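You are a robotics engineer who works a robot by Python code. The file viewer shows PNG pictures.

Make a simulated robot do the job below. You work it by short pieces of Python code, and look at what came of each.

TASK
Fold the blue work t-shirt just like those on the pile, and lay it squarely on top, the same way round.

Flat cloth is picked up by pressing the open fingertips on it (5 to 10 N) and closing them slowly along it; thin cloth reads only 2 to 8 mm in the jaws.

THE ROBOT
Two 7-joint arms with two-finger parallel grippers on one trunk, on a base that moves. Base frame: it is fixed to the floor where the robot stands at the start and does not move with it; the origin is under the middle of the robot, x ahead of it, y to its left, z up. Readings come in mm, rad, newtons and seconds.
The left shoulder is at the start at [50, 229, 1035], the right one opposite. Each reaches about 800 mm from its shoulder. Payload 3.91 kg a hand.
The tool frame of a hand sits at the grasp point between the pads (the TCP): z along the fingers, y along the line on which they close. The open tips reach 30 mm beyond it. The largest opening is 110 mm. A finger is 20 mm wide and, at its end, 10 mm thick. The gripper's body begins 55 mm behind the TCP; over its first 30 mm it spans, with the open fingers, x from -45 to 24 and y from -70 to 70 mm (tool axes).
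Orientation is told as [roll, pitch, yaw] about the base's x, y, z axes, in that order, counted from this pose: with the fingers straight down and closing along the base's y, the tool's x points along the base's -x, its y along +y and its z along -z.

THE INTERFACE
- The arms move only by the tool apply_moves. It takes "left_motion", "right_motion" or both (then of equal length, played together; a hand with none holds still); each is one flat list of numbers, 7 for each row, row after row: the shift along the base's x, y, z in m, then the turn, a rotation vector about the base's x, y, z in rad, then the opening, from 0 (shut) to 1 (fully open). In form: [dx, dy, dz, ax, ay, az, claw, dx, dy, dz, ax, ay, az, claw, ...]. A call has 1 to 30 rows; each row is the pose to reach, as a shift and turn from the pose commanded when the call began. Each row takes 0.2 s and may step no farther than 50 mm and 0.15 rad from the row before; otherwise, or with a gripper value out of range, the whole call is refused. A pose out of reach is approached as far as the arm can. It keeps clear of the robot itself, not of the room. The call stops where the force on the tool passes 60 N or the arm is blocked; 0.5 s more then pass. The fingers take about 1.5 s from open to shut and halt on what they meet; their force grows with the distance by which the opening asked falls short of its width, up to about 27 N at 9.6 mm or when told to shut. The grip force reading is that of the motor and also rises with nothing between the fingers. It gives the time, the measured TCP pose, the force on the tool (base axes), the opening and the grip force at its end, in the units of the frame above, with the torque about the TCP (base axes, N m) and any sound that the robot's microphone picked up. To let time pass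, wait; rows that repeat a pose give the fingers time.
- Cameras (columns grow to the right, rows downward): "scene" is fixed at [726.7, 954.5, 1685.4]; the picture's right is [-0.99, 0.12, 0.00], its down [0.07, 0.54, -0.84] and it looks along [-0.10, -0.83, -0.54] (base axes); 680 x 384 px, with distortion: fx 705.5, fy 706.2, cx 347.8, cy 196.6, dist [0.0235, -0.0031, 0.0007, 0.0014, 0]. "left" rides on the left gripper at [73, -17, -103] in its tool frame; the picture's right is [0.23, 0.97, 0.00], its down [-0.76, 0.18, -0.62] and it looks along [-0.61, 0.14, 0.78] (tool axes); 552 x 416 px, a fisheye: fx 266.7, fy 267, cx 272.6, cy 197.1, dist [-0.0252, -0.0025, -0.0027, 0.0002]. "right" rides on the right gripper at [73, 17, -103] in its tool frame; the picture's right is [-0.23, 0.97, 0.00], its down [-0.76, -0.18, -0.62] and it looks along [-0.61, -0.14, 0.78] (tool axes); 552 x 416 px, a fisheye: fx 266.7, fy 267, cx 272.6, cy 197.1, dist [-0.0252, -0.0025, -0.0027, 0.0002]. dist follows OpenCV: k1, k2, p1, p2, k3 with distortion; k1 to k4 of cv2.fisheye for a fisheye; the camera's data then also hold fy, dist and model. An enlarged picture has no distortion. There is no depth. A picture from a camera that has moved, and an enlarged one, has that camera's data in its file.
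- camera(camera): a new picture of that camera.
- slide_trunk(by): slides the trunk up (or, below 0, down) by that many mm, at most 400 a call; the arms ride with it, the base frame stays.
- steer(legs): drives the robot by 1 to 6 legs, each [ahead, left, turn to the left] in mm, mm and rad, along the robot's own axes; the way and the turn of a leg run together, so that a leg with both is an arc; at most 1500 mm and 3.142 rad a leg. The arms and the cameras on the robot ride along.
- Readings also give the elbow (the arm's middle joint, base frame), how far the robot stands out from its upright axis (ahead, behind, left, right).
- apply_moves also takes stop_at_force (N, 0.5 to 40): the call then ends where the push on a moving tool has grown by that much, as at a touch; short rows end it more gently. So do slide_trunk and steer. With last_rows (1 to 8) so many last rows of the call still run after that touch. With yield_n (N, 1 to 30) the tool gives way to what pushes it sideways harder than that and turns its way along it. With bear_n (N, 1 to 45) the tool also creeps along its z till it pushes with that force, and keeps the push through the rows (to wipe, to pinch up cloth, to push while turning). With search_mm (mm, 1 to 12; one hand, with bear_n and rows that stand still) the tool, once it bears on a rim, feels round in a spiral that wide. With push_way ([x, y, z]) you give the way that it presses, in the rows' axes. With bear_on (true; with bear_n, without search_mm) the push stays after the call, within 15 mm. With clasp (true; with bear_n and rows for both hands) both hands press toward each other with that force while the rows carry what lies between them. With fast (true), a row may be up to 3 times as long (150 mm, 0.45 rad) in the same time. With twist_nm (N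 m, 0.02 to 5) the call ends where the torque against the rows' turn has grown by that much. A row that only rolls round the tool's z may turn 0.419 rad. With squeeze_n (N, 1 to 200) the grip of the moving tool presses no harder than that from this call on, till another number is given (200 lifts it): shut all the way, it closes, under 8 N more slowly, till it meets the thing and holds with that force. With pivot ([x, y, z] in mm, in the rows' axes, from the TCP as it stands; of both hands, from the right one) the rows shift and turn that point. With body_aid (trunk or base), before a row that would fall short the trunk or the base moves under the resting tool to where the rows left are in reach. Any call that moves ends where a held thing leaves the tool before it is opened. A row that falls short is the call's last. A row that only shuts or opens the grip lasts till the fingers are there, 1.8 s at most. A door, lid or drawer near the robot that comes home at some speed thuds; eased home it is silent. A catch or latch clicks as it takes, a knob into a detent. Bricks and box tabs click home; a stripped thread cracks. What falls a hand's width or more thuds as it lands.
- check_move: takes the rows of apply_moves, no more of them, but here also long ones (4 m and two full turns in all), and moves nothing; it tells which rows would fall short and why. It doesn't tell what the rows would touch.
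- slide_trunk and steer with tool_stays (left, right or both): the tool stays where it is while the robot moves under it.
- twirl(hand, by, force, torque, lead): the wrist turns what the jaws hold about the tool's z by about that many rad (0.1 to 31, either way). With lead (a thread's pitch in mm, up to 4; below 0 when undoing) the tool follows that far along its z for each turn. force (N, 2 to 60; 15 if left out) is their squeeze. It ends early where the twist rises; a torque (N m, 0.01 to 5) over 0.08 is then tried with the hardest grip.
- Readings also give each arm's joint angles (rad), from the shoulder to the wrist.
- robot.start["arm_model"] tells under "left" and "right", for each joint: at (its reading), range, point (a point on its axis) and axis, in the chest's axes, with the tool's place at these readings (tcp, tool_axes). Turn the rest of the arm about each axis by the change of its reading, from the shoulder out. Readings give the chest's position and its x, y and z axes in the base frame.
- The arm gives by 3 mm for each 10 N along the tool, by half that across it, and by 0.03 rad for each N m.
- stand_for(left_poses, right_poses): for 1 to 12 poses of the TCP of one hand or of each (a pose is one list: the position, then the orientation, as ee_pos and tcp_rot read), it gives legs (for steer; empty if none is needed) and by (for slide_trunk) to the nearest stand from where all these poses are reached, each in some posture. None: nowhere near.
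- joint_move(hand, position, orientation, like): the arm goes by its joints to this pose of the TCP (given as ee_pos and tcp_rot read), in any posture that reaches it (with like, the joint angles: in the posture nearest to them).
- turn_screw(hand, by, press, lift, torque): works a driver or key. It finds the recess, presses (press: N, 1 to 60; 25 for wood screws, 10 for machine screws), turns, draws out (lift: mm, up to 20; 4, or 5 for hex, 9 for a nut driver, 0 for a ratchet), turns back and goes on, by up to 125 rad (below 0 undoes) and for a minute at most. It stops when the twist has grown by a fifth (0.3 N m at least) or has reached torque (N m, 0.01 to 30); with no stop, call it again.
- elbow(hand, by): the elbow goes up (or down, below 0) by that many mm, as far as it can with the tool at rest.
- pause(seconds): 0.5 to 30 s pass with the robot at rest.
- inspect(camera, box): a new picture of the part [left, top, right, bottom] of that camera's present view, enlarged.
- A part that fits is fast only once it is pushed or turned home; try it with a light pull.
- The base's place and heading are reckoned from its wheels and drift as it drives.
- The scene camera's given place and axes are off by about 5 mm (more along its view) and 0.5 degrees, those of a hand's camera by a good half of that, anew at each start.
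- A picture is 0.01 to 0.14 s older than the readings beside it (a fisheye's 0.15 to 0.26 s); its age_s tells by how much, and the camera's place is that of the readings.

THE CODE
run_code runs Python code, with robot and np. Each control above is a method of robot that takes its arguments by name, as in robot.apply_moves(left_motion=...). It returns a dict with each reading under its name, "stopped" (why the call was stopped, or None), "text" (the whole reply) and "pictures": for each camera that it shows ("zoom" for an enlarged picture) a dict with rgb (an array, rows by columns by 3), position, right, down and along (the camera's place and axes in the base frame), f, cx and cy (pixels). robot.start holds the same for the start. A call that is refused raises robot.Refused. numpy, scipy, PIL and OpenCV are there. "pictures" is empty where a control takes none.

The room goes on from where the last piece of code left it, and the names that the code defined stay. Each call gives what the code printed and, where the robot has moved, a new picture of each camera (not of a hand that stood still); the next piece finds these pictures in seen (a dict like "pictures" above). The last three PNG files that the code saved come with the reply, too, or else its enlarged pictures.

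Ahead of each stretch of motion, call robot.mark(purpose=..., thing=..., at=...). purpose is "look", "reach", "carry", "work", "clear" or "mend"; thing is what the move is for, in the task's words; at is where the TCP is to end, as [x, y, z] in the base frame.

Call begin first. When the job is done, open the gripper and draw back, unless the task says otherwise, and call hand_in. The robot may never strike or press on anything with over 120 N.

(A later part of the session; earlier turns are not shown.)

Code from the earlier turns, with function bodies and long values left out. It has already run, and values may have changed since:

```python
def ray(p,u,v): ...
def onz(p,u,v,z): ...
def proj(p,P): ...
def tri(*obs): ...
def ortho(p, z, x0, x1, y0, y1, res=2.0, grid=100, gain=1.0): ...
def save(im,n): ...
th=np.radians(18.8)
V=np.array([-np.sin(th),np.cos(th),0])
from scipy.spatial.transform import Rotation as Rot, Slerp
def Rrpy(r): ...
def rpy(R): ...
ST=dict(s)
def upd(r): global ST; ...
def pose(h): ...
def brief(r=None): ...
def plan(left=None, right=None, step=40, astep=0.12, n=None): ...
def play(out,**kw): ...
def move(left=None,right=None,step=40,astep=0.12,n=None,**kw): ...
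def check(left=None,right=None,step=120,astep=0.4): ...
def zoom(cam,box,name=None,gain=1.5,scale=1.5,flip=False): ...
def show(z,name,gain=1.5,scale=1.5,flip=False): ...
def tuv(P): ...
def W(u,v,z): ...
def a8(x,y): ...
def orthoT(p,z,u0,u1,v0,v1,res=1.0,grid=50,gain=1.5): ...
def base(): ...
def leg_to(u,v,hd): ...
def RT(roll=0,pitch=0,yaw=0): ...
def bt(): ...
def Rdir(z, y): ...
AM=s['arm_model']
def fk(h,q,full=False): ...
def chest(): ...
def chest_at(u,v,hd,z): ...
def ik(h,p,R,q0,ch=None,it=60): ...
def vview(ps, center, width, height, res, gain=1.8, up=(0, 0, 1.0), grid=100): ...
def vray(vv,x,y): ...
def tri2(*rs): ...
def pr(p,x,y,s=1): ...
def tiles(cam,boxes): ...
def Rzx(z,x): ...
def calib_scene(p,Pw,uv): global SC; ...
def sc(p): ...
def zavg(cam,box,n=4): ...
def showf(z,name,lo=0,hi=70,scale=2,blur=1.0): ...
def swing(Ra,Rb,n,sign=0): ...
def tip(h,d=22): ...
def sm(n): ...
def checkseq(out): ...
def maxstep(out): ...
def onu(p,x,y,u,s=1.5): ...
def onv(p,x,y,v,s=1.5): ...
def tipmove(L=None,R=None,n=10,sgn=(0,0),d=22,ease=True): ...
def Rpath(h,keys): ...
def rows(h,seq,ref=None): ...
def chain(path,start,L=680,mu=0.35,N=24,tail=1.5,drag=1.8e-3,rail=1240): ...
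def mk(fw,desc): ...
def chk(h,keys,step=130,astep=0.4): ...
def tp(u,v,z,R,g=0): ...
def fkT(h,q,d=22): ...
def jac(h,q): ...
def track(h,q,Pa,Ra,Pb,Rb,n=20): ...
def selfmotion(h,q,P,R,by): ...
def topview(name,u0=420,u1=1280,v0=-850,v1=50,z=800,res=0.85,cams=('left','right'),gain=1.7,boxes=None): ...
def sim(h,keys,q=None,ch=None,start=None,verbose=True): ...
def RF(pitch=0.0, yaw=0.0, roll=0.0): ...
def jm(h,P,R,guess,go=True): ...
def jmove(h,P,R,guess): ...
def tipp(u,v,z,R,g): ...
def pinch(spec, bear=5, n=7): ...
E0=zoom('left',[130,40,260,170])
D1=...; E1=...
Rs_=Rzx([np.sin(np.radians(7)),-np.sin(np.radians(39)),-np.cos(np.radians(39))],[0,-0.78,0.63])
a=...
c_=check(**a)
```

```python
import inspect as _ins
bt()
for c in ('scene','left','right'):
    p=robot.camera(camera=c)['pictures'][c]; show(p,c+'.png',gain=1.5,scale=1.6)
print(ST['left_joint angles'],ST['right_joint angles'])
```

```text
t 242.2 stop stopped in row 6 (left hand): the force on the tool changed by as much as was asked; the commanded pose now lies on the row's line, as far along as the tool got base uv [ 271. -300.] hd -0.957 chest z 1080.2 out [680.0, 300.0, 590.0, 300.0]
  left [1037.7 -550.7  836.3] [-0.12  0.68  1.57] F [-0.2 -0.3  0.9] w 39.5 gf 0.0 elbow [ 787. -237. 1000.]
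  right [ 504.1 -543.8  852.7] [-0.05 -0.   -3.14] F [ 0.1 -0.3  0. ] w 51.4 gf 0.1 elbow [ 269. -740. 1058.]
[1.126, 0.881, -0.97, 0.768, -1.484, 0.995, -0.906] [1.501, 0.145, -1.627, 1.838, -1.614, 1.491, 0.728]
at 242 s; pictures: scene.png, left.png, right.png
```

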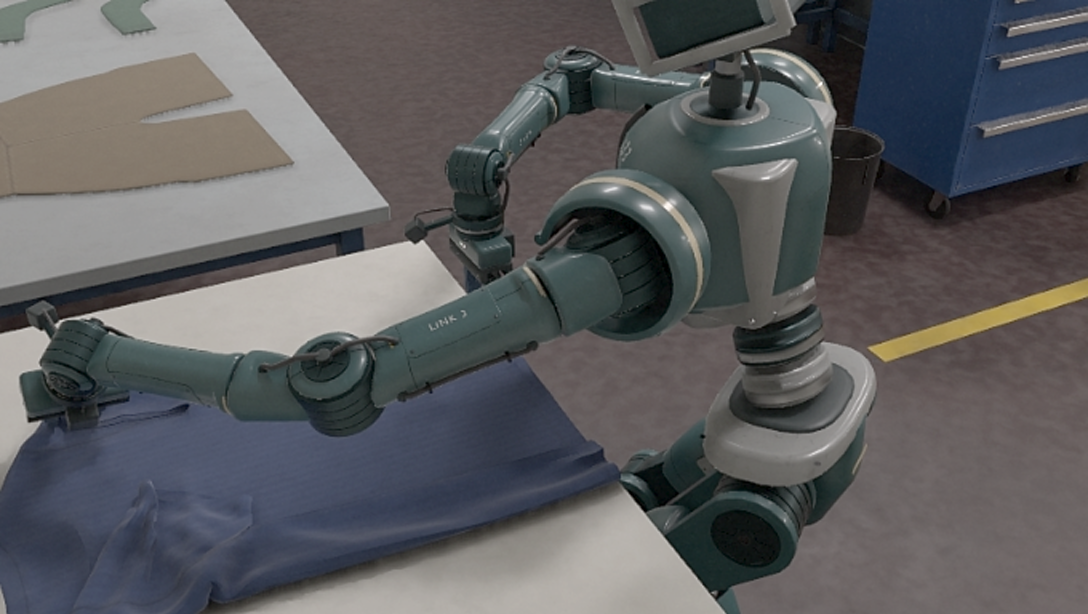

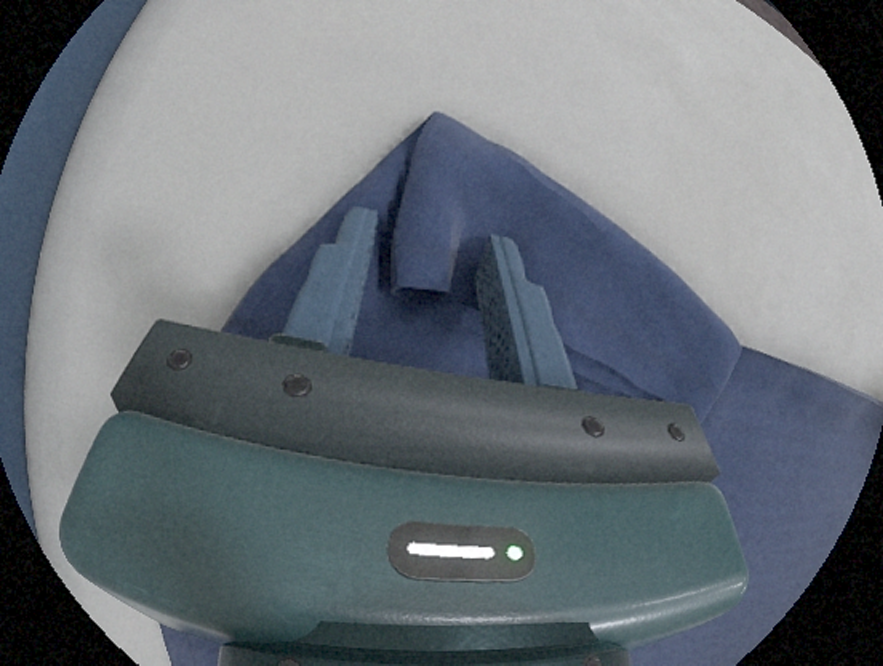

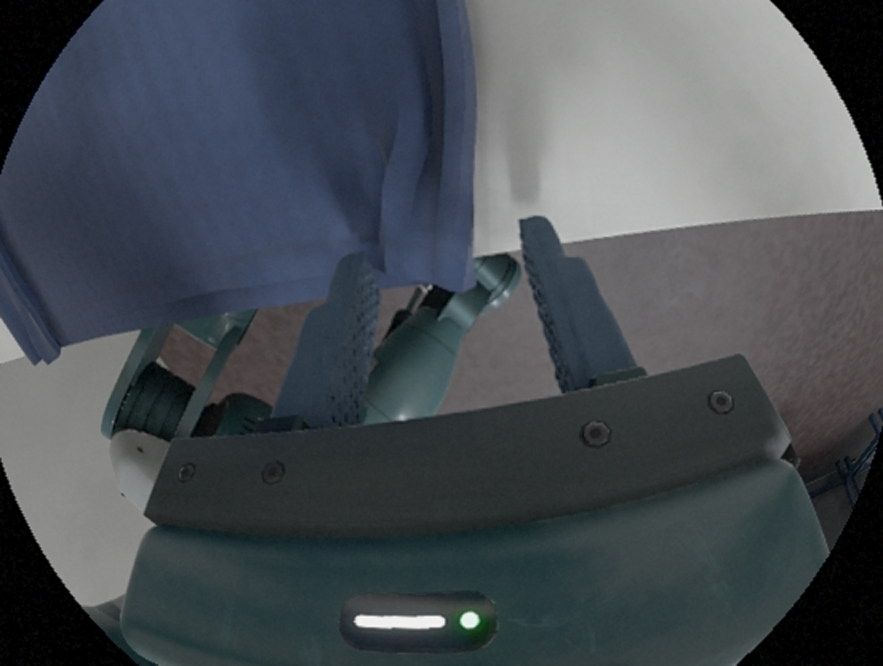

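```python
robot.mark(purpose='reach',thing='right sleeve cuff and right hem corner of the blue t-shirt',at=W(504,-543,830).round().tolist())
pl,Rl=pose('left'); pr,Rr=pose('right')
n=4
out={'left':[(pl+np.array([0,0,-1.5*k/n]),Rl,0.36*(1-k/n)) for k in range(1,n+1)],
     'right':[(pr+np.array([0,0,-15*f]),Rr,0.46) for f in sm(n)]}
play(out); 
move(right=[tipp(504,-542.5,794,Rr,0.46)],step=4,stop_at_force=3)
bt(); print(tuv(tip('right',30)),tuv(tip('left',30)))
for c in ('left','right'):
    p=robot.camera(camera=c)['pictures'][c]; show(p,c+'.png',gain=1.5,scale=1.6)
```

```text
STOP stopped in row 4 (right hand): the force on the tool changed by as much as was asked; the commanded pose now lies on the row's line, as far along as the tool got
t 244.8 stop stopped in row 4 (right hand): the force on the tool changed by as much as was asked; the commanded pose now lies on the row's line, as far along as the tool got base uv [ 271. -300.] hd -0.957 chest z 1080.1 out [670.0, 300.0, 590.0, 300.0]
  left [1037.6 -551.   834.7] [-0.12  0.67  1.57] F [-0.7  0.2  0.5] w 3.4 gf 8.0 elbow [ 786. -239. 1000.]
  right [ 503.9 -543.9  830.4] [-0.05 -0.   -3.13] F [ 0.3 -0.2  0.2] w 51.4 gf 0.0 elbow [ 269. -739. 1046.]
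[ 503.8290886  -542.34897128  800.44061078] [1041.18116249 -569.56999758  811.43143911]
at 245 s; pictures: scene, right, left, left.png, right.png
```

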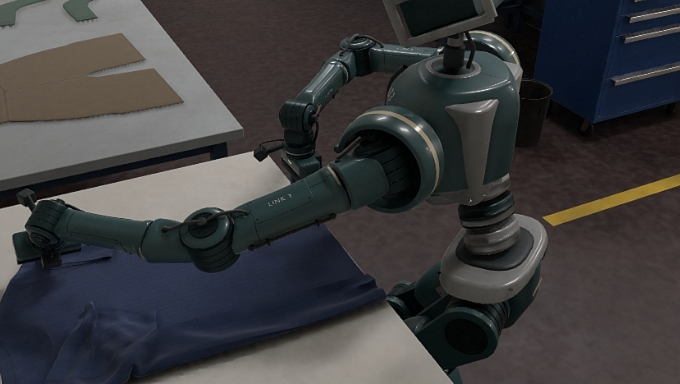

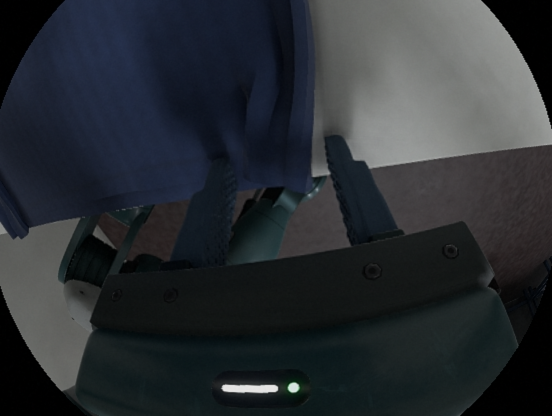

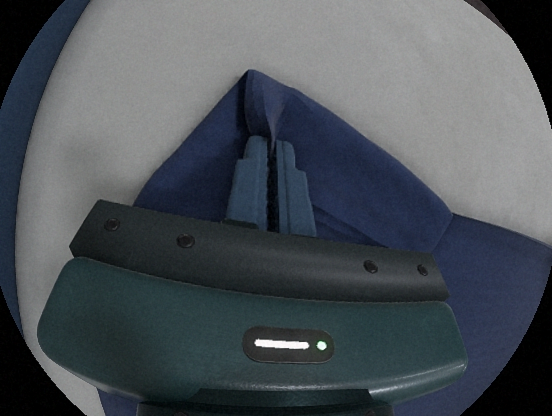

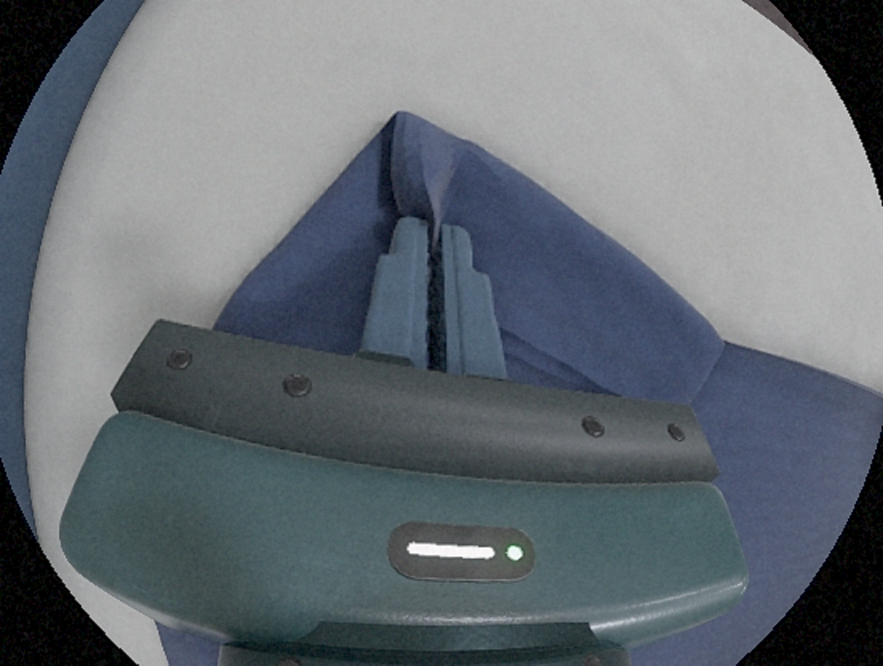

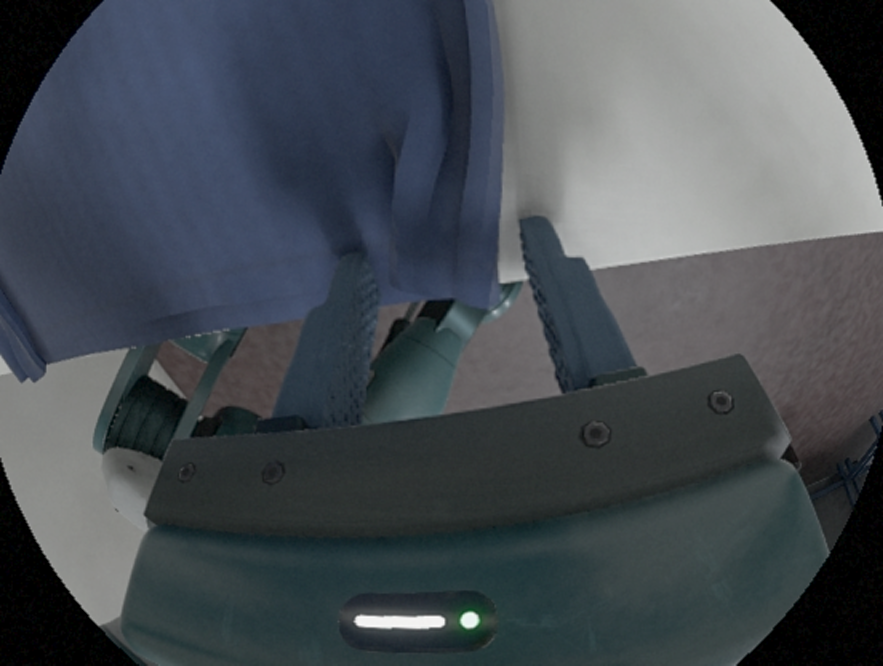

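```python
p,Q=pose('right'); g=0.46; n=7
seq=[(p+V*0.3*k,Q,g) for k in (1,2)]
seq+=[(p+V*(0.6+20*k/n),Q,g*(1-k/n)) for k in range(1,n+1)]
seq+=[(p+V*21.2,Q,0.0)]
play({'right':seq},bear_n=5,push_way=[0,0,-1])
bt(); print(tuv(tip('right',30)),tuv(tip('left',30)))
for c in ('right',):
    p=robot.camera(camera=c)['pictures'][c]; show(p,c+'.png',gain=1.5,scale=1.6)
```

```text
t 247.1 stop None base uv [ 271. -300.] hd -0.957 chest z 1080.1 out [670.0, 300.0, 590.0, 300.0]
  left [1037.5 -551.   834.8] [-0.12  0.68  1.57] F [-0.5  0.3  0.5] w 3.4 gf 7.8 elbow [ 786. -239. 1000.]
  right [ 504.9 -523.6  830.8] [-0.05  0.   -3.14] F [ 0.3 -1.2  4.8] w 3.8 gf 21.6 elbow [ 280. -732. 1045.]
[ 504.93832067 -522.14385469  800.83755211] [1041.08396494 -569.6767179   811.57149521]
at 247 s; pictures: scene, right, right.png
```

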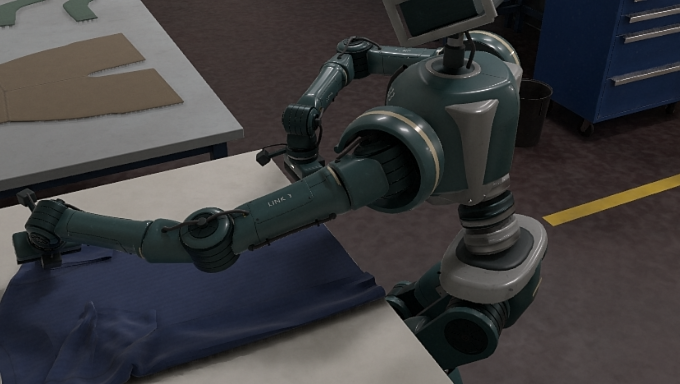

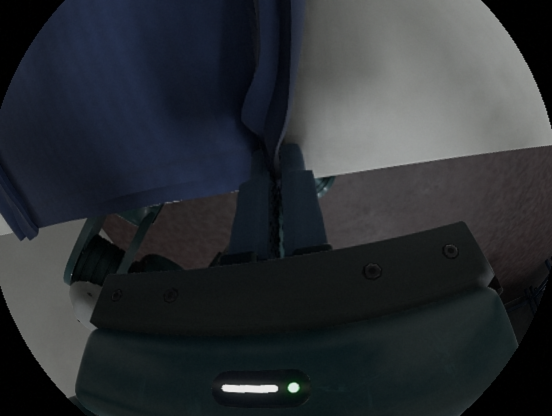

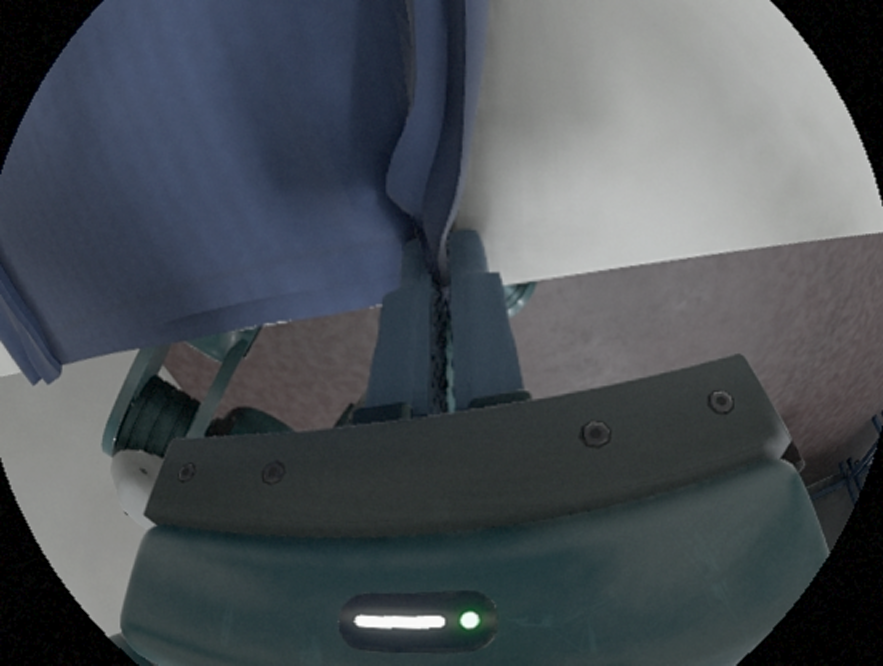

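```python
o=topview('t',u0=420,u1=1250,v0=-800,v1=-50,z=803,res=1.0,cams=('scene','left'))
```

```text
at 247 s; pictures: t_scene.png, t_left.png
```

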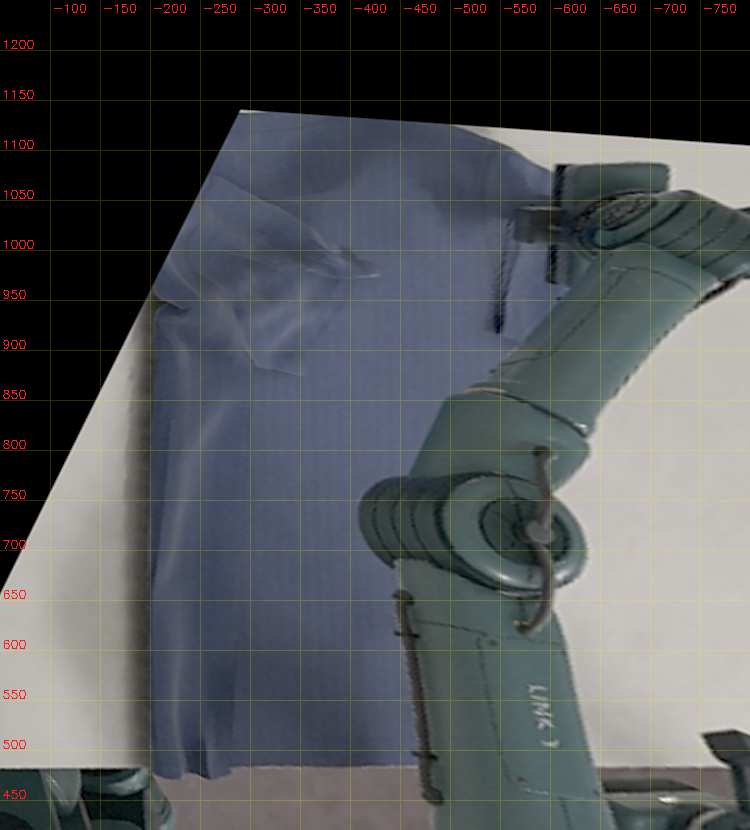

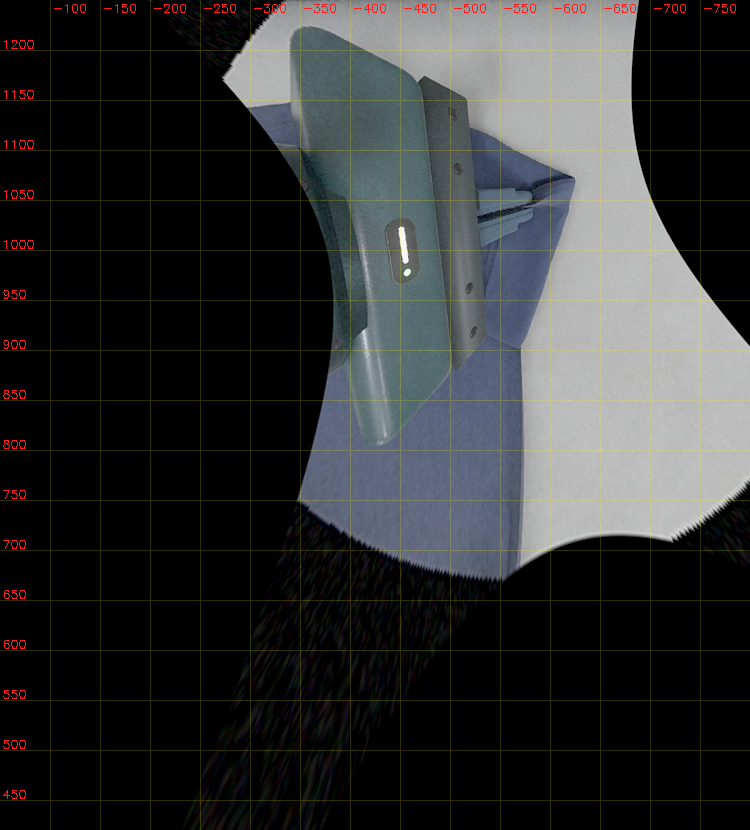

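```python
Rl=pose('left')[1]
Rl1=Rzx([0.05,-0.55,-0.83],[0,-1,0.3]); print('cur z,x',tuv(Rl[:,2]).round(2),tuv(Rl[:,0]).round(2))
k1=[tipp(1018,-552,940,Rl1,0)]; k2=[tipp(504,-499,838,RF(0,roll=-0.2),0)]
ql=sim('left',k1); qr=sim('right',k2)
# after a side step of 90: equivalent targets shifted by -90
Rl2=Rzx([0.15,-0.68,-0.72],[0,-1,0.3])
sim('left',[tipp(1012,-370-90,935,Rl2,0),tipp(1008,-255-90,830,Rl2,0)],q=ql,start=k1[0][:2])
sim('right',[tipp(500,-405-90,816,RF(0,roll=-0.5),0)],q=qr,start=k2[0][:2])
out=tipmove(L=(W(1018,-552,940),Rl1,0),R=(W(504,-499,838),RF(0,roll=-0.2),0),n=8,d=30)
checkseq(out)
```

```text
cur z,x [ 0.12 -0.62 -0.77] [-0.   -0.78  0.63]
  left [ 1.39  0.96 -1.01  0.9  -1.56  1.34 -0.73] elbow [ 797. -227. 1056.] err 0.0 max j2 0.96
  right [ 1.6  -0.09 -1.67  1.88 -1.68  1.63  1.01] elbow [ 327. -697. 1086.] err 0.0 max j2 0.06
  left [ 1.07  1.39 -0.92  1.34 -1.31  1.03 -0.79] elbow [ 774.  -94. 1056.] err 0.0 max j2 1.39
  left [ 0.76  1.65 -1.14  1.38 -0.71  0.71 -1.35] elbow [ 743.  -34. 1090.] err 0.0 max j2 1.65
  right [ 1.63 -0.3  -1.83  1.83 -1.78  1.75  1.18] elbow [ 369. -647. 1093.] err 0.0 max j2 0
every row is in reach
at 247 s; pictures: scene
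```

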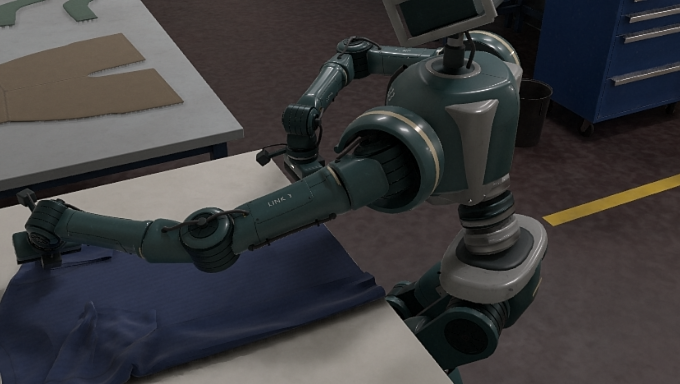

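```python
robot.mark(purpose='work',thing='fold the right side of the blue t-shirt to the back',at=W(1008,-262,852).round().tolist())
play(out); bt()
assert ST['left_grip_width']>1.0 and ST['right_grip_width']>1.0
for c in ('left','right'):
    p=robot.camera(camera=c)['pictures'][c]; show(p,c+'.png',gain=1.5,scale=1.6)
```

```text
t 249.1 stop None base uv [ 271. -300.] hd -0.957 chest z 1080.2 out [650.0, 300.0, 580.0, 300.0]
  left [1016.8 -535.   964.9] [-0.06  0.58  1.55] F [-0.6  0.3 -0.6] w 3.4 gf 7.4 elbow [ 796. -227. 1056.]
  right [ 503.4 -492.5  864.6] [ 0.2   0.   -3.14] F [ 0.3 -0.2  0.3] w 3.6 gf 21.3 elbow [ 328. -697. 1085.]
at 250 s; pictures: scene, right, left, left.png, right.png
```

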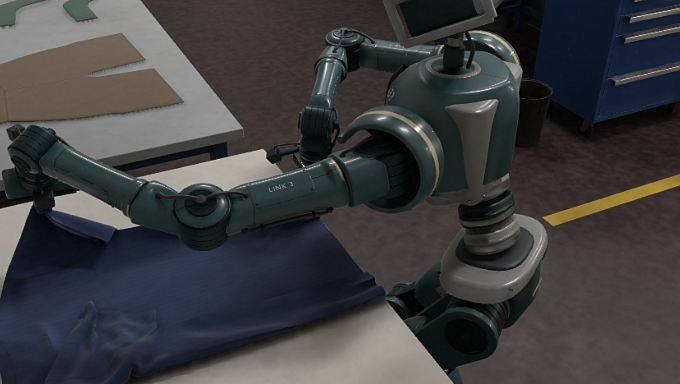

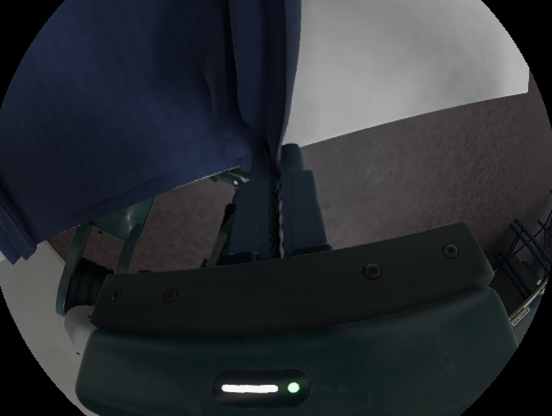

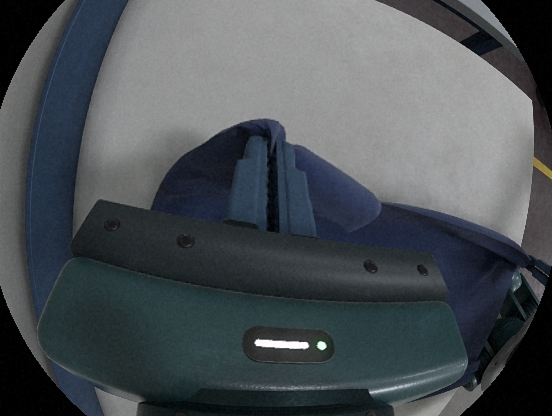

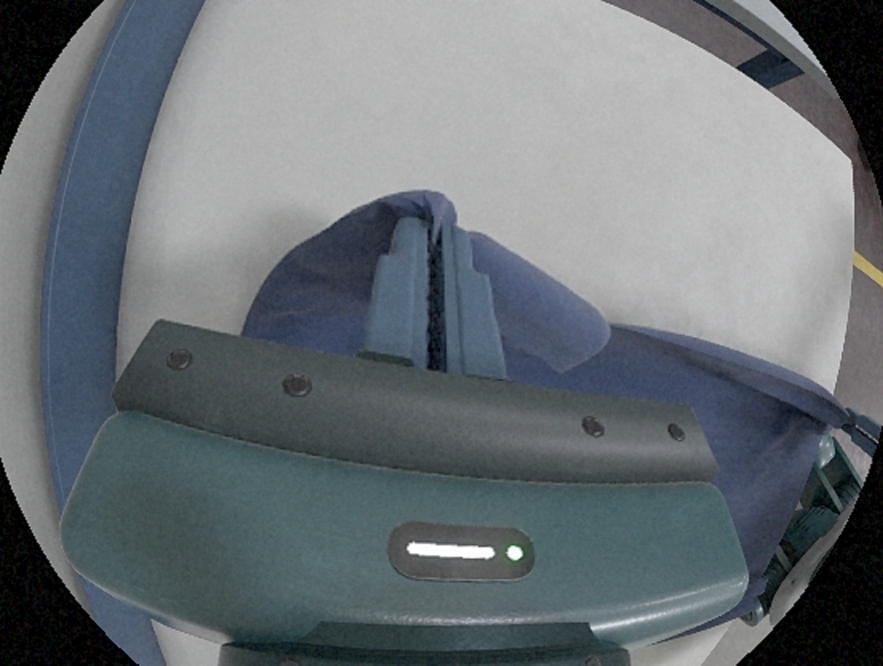

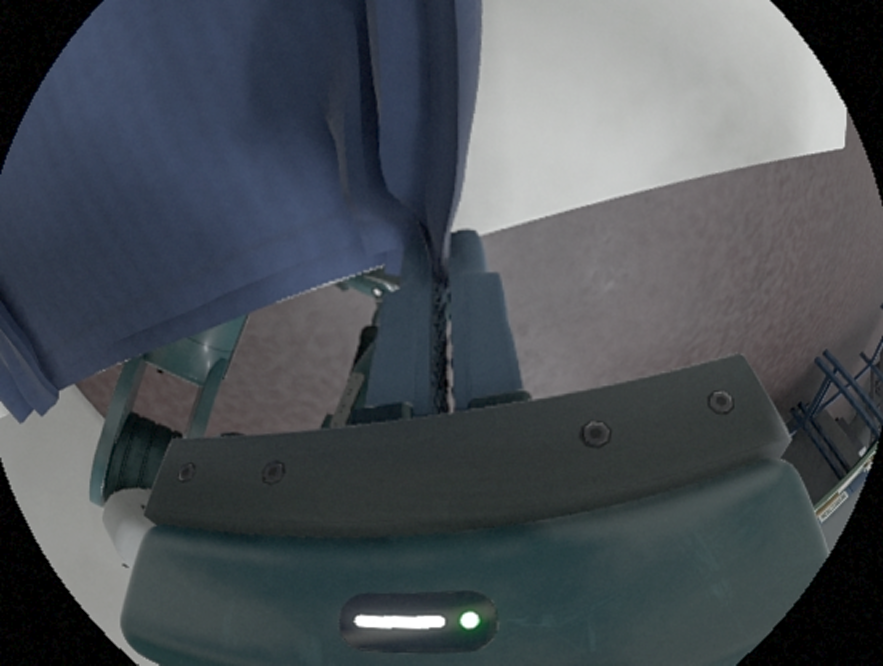

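```python
hd=base()[1]-th
upd(robot.steer(legs=[leg_to(234,-281,hd+np.radians(13))])); bt()
print(tuv(tip('left',30)).round(),tuv(tip('right',30)).round())
for c in ('scene','left','right'):
    p=robot.camera(camera=c)['pictures'][c]; show(p,c+'.png',gain=1.5,scale=1.6)
```

```text
t 251.3 stop None base uv [ 232. -283.] hd -0.737 chest z 1080.4 out [650.0, 300.0, 580.0, 300.0]
  left [1013.4 -349.4  964.7] [-0.06  0.58  1.77] F [-0.4  0.6 -0.2] w 3.4 gf 7.6 elbow [ 732.  -96. 1056.]
  right [ 503.3 -418.6  865. ] [ 0.2   0.   -2.92] F [0.4 0.4 0.5] w 3.6 gf 21.8 elbow [ 377. -656. 1085.]
[1018. -365.  940.] [ 505. -424.  836.]
at 252 s; pictures: scene, right, left, scene.png, left.png, right.png
```

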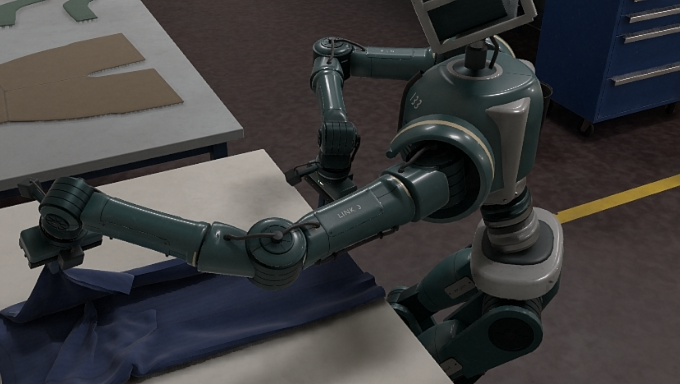

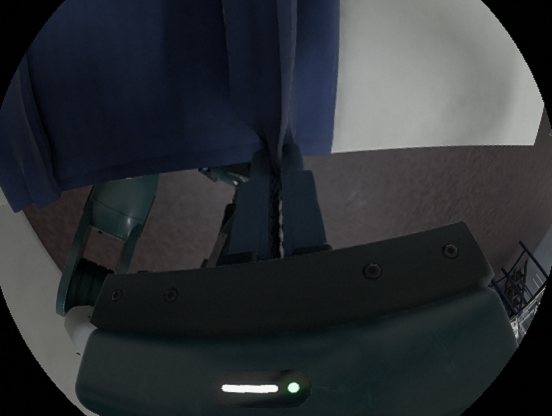

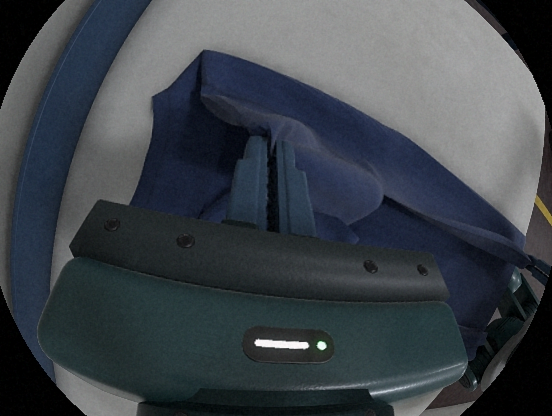

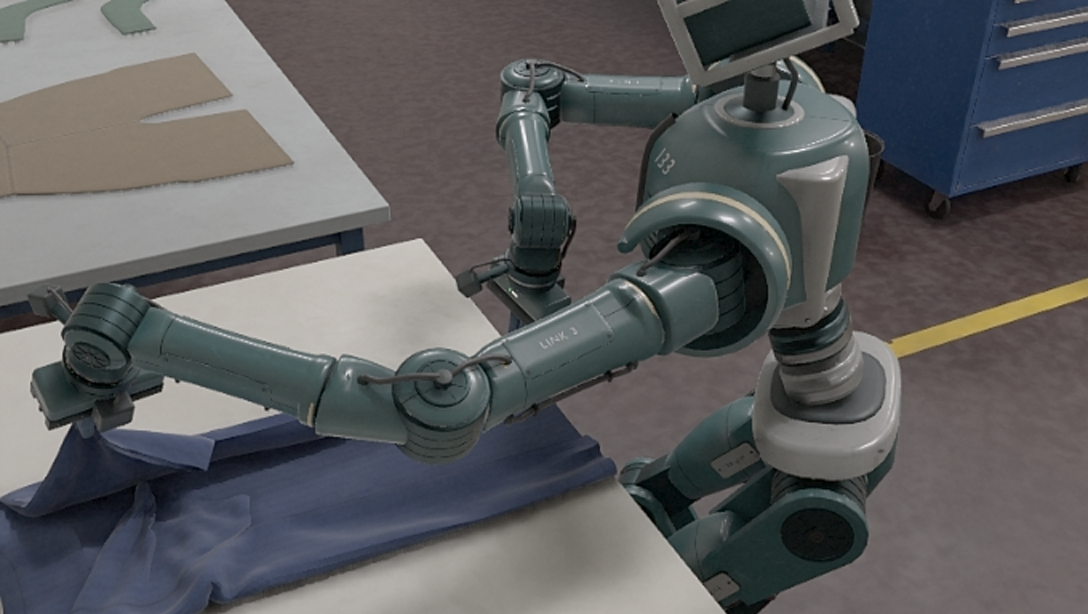

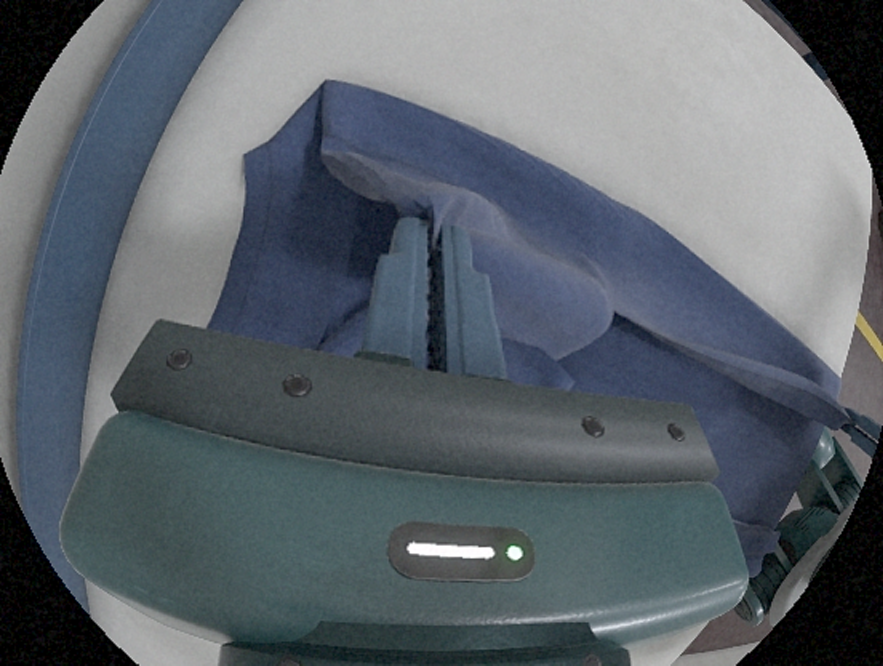

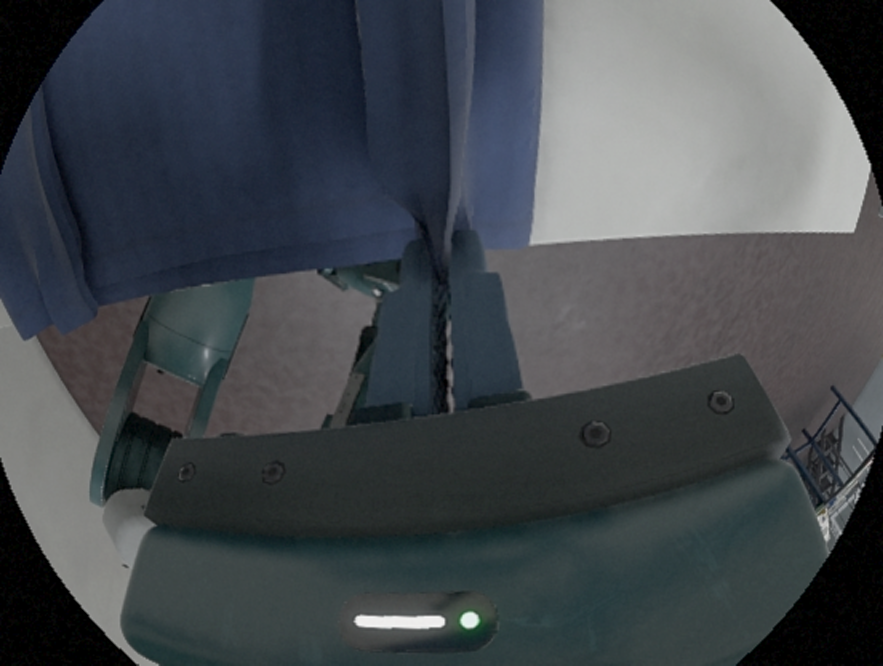

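```python
o=topview('t',u0=420,u1=1250,v0=-650,v1=-50,z=803,res=0.9,cams=('left','right','scene'))
```

```text
at 252 s; pictures: t_left.png, t_right.png, t_scene.png
```

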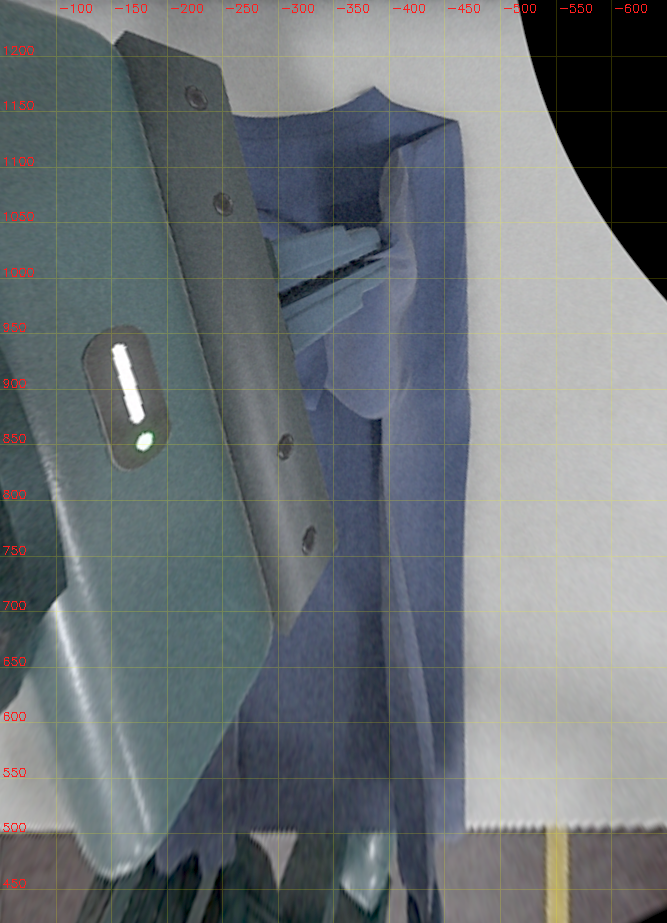

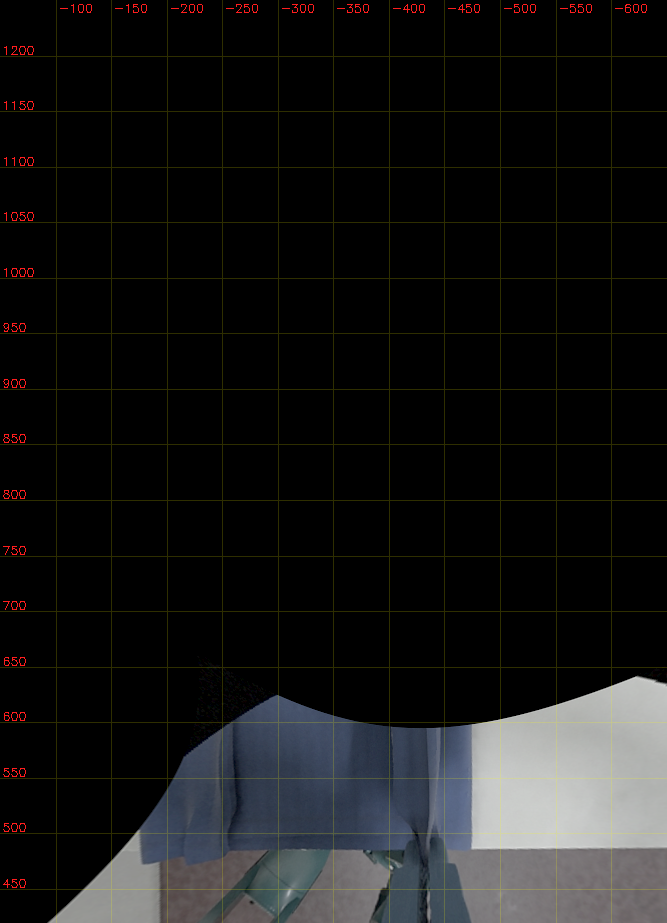

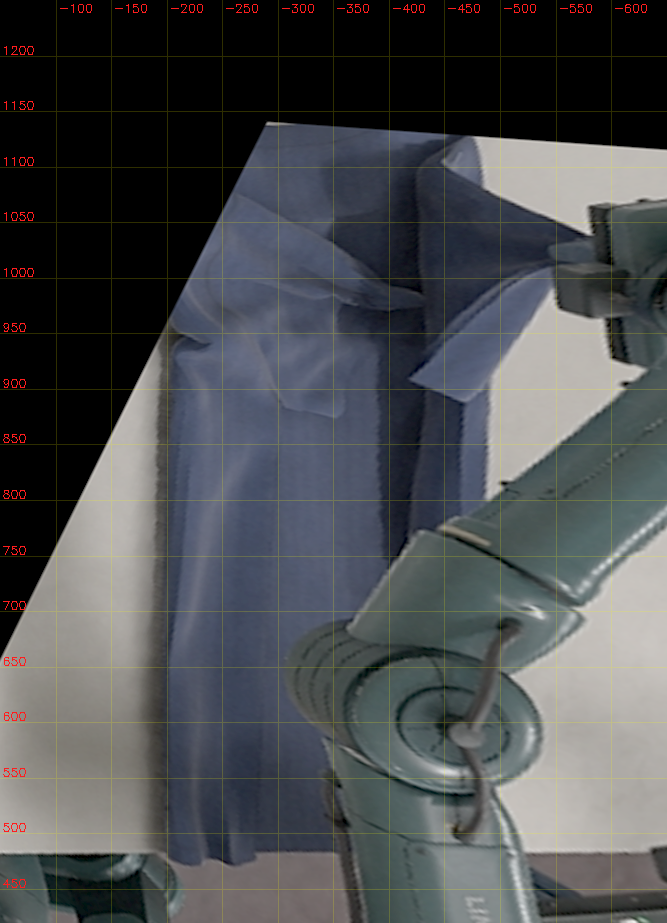

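```python
Rl2=Rzx([0.17,-0.70,-0.69],[0.1,-1,0.3]); Rr2=RF(0,yaw=0.05,roll=-0.5)
sim('left',[tipp(1008,-258,830,Rl2,0)]); sim('right',[tipp(502,-396,818,Rr2,0)])
out=tipmove(L=(W(1008,-258,830),Rl2,0),R=(W(502,-396,818),Rr2,0),n=9,d=30)
if checkseq(out):
    play(out); bt(); print(ST['left_joint angles'],ST['right_joint angles'])
    o=topview('t',u0=420,u1=1250,v0=-650,v1=-50,z=803,res=0.9,cams=('left','right','scene'))
```

```text
left [ 0.84  1.24 -0.84  1.   -1.05  1.04 -1.29] elbow [ 691.    2. 1014.] err 0.0 max j2 1.24
  right [ 1.43 -0.37 -1.72  1.71 -1.86  1.98  1.27] elbow [ 411. -578. 1037.] err 0.0 max j2 0
every row is in reach
t 254.6 stop None base uv [ 232. -283.] hd -0.737 chest z 1080.4 out [560.0, 300.0, 690.0, 300.0]
  left [1002.6 -236.5  850.5] [-0.15  0.79  1.59] F [-0.2  0.2 -0.1] w 3.4 gf 7.5 elbow [6.910e+02 1.000e+00 1.013e+03]
  right [ 500.7 -381.8  844.9] [ 0.5   0.   -3.09] F [0.5 0.2 0.1] w 3.6 gf 21.5 elbow [ 415. -570. 1087.]
[0.845, 1.236, -0.834, 0.997, -1.065, 1.049, -1.288] [1.613, -0.398, -1.808, 1.709, -1.696, 1.799, 1.309]
at 255 s; pictures: scene, right, left, t_left.png, t_right.png, t_scene.png
```

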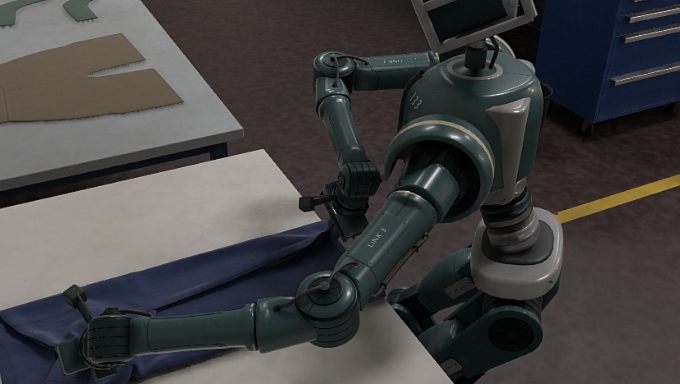

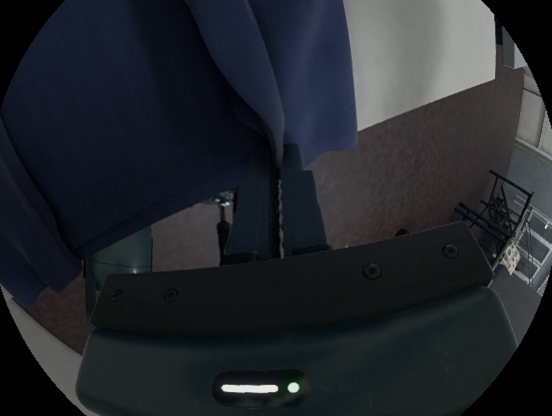

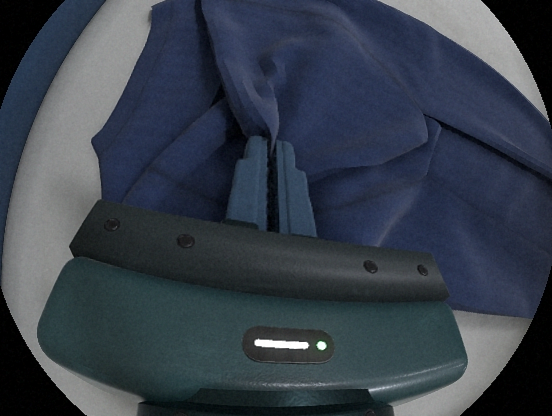

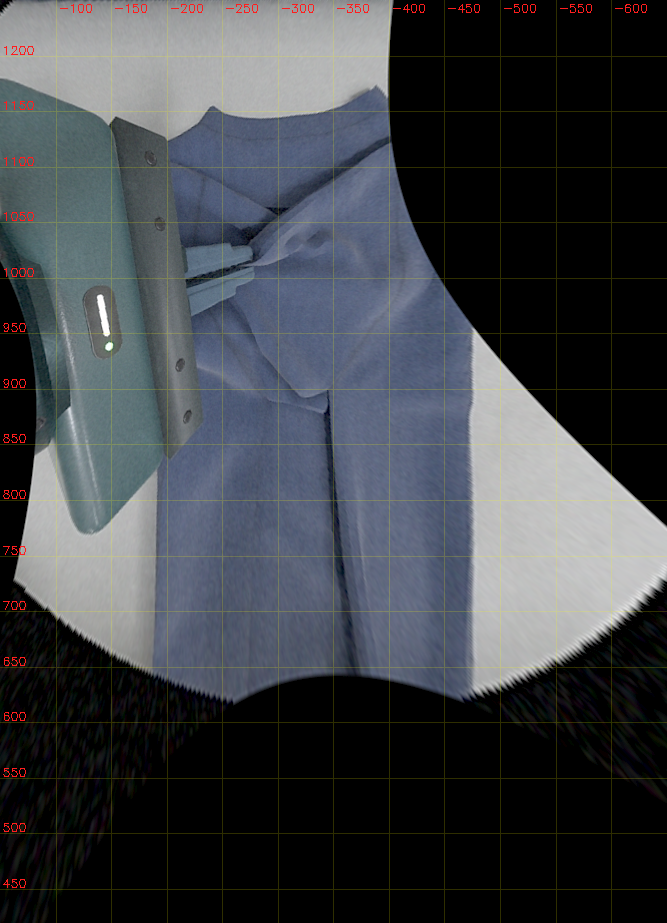

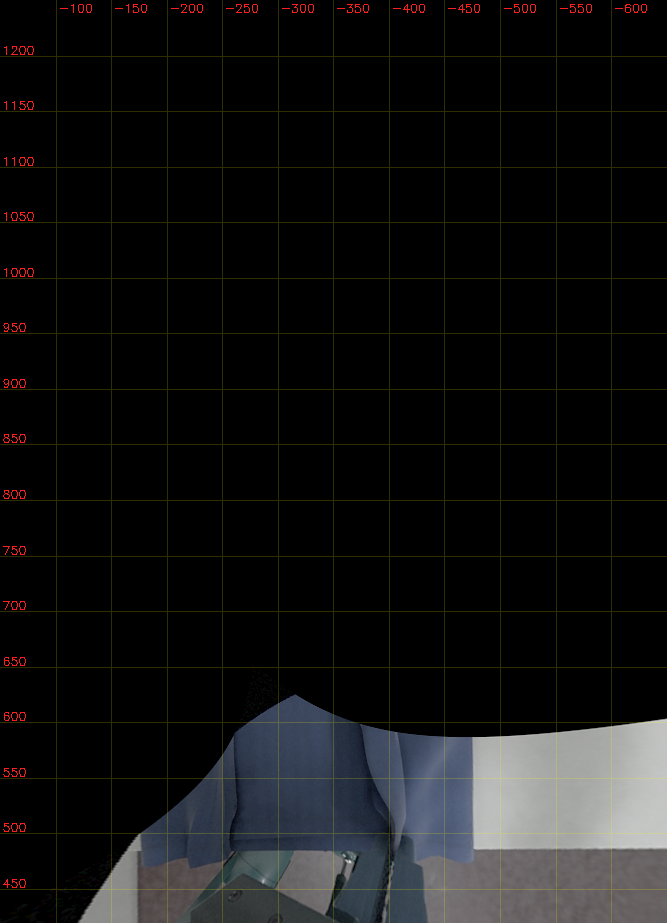

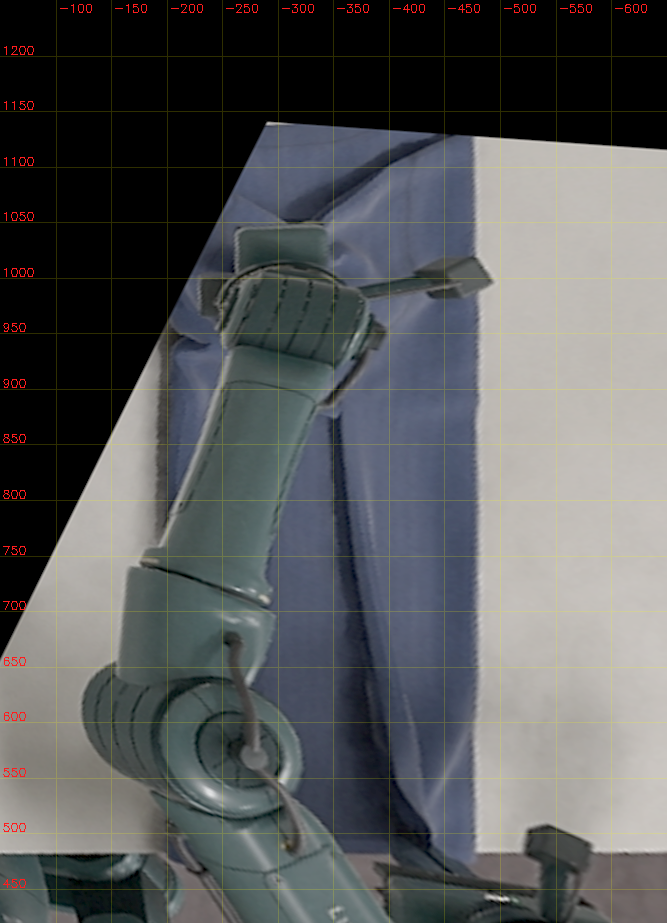

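```python
print(np.array(AM['left']['range']).round(2).tolist()); print(np.array(AM['right']['range']).round(2).tolist())
print(ST['trunk travel left (down, up)'], ST['chest position'], ST['chest axes'])
for h in ('left','right'):
    p,R,pts,axs=fk(h,np.array(ST[h+'_joint angles']),True); print(h,pts.round(),p.round())
c0,C0=chest(); b0,h0=base()
def chest_at(u,v,hd,z):
    Rz=Rot.from_euler('z',hd+th-h0).as_matrix()
    off=Rz@(c0-b0); off[2]=0
    return W(u,v,z)+off,Rz@C0
def RU(h,tilt=0.,out=True,yaw=0.,roll=0.):
    # closing along u; tips lean forward by tilt; camera outward or inward
    s=(1 if h=='left' else -1)*(1 if out else -1)
    return RT(roll,-tilt,yaw)@np.diag([-1.,-1,1])@Rot.from_euler('z',-s*np.pi/2).as_matrix()
print(tuv(RU('left')[:,0]).round(2),tuv(RU('right')[:,0]).round(2),tuv(RU('left',0.3)[:,2]).round(2))
```

```text
[[-1.15, 2.97], [-0.4, 2.57], [-2.57, 2.57], [0.03, 2.51], [-2.86, 2.86], [-2.01, 2.01], [-3.0, 3.0]]
[[-1.15, 2.97], [-0.4, 2.57], [-2.57, 2.57], [0.03, 2.51], [-2.86, 2.86], [-2.01, 2.01], [-3.0, 3.0]]
[-300.0, 203.0] [313.3, -191.3, 1080.4] [[0.9162, -0.4007, -0.0001], [0.4007, 0.9162, 0.0002], [0.0001, -0.0002, 1.0]]
left [[  50.  165.    0.]
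 [  50.  229.    0.]
 [  73.  317.  -20.]
 [ 146.  517.  -67.]
 [ 230.  565.  -79.]
 [ 423.  628.  -97.]
 [ 456.  606. -135.]] [ 536.  552. -229.]
right [[  50. -165.    0.]
 [  50. -229.    0.]
 [ 136. -193.    4.]
 [ 328.  -91.    7.]
 [ 298.   -1.  -17.]
 [ 198.  169.  -69.]
 [ 217.  151. -117.]] [ 264.  106. -236.]
[0. 1. 0.] [ 0. -1.  0.] [ 0.3   0.   -0.96]
at 255 s; pictures: none, as the robot has not moved
```

```python
vc=-327
def run_seq(outw,zc=1150,ub=120):
  for h,s in (('left',1),('right',-1)):
    print('==',h,'out' if outw else 'in')
    q=np.array([0.6,0.5,-0.6,1.4,-0.6,1.0,0.0]); 
    R=RU(h,0.15,outw); ch=chest_at(ub,vc,0,zc)
    best=None
    for j7 in (-2,-1,0,1,2):
        q[6]=j7
        qq,e1,e2,el=ik(h,tipp(495,vc+s*113,900,R,0)[0],R,q,ch=ch,it=100)
        if e1<1 and (best is None or abs(qq[6])<abs(best[6])): best=qq
    q=best; st=tipp(495,vc+s*113,900,R,0)[:2]; print(' start',q.round(2))
    ks=[tipp(495,vc+s*113,802,R,0),tipp(440,vc+s*113,1080,RU(h,0.15,outw),0)]
    q=sim(h,ks,q=q,ch=ch,start=st)
    ch=chest_at(310,vc,0,zc); st=tipp(440+310-ub,vc+s*113,1080,RU(h,0.15,outw),0)[:2]
    ks=[tipp(870,vc+s*113,815,RU(h,-0.1,outw),0),tipp(885,vc+s*113,802,RU(h,-0.08,outw),0),tipp(780,vc+s*113,1200,RU(h,0.8,outw),0)]
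    q=sim(h,ks,q=q,ch=ch,start=st)
    ch=chest_at(300,470,0,zc); st=tipp(770,470+s*113,1200,RU(h,0.8,outw),0)[:2]
    ks=[tipp(1150,548+s*113,1180,RU(h,1.2,outw),0),tipp(1000,548+s*113,1080,RU(h,1.1,outw),0),tipp(870,548+s*113,870,RU(h,1.05,outw),0),tipp(790,548+s*113,900,RU(h,1.0,outw),0)]
    q=sim(h,ks,q=q,ch=ch,start=st)
run_seq(True); run_seq(False)
```

```text
== left out
Traceback (most recent call last):
  File "code110", line 21, in <module>
    run_seq(True); run_seq(False)
    ~~~~~~~^^^^^^
  File "code110", line 12, in run_seq
    q=best; st=tipp(495,vc+s*113,900,R,0)[:2]; print(' start',q.round(2))
                                                              ^^^^^^^
AttributeError: 'NoneType' object has no attribute 'round'
at 255 s; pictures: none, as the robot has not moved
```

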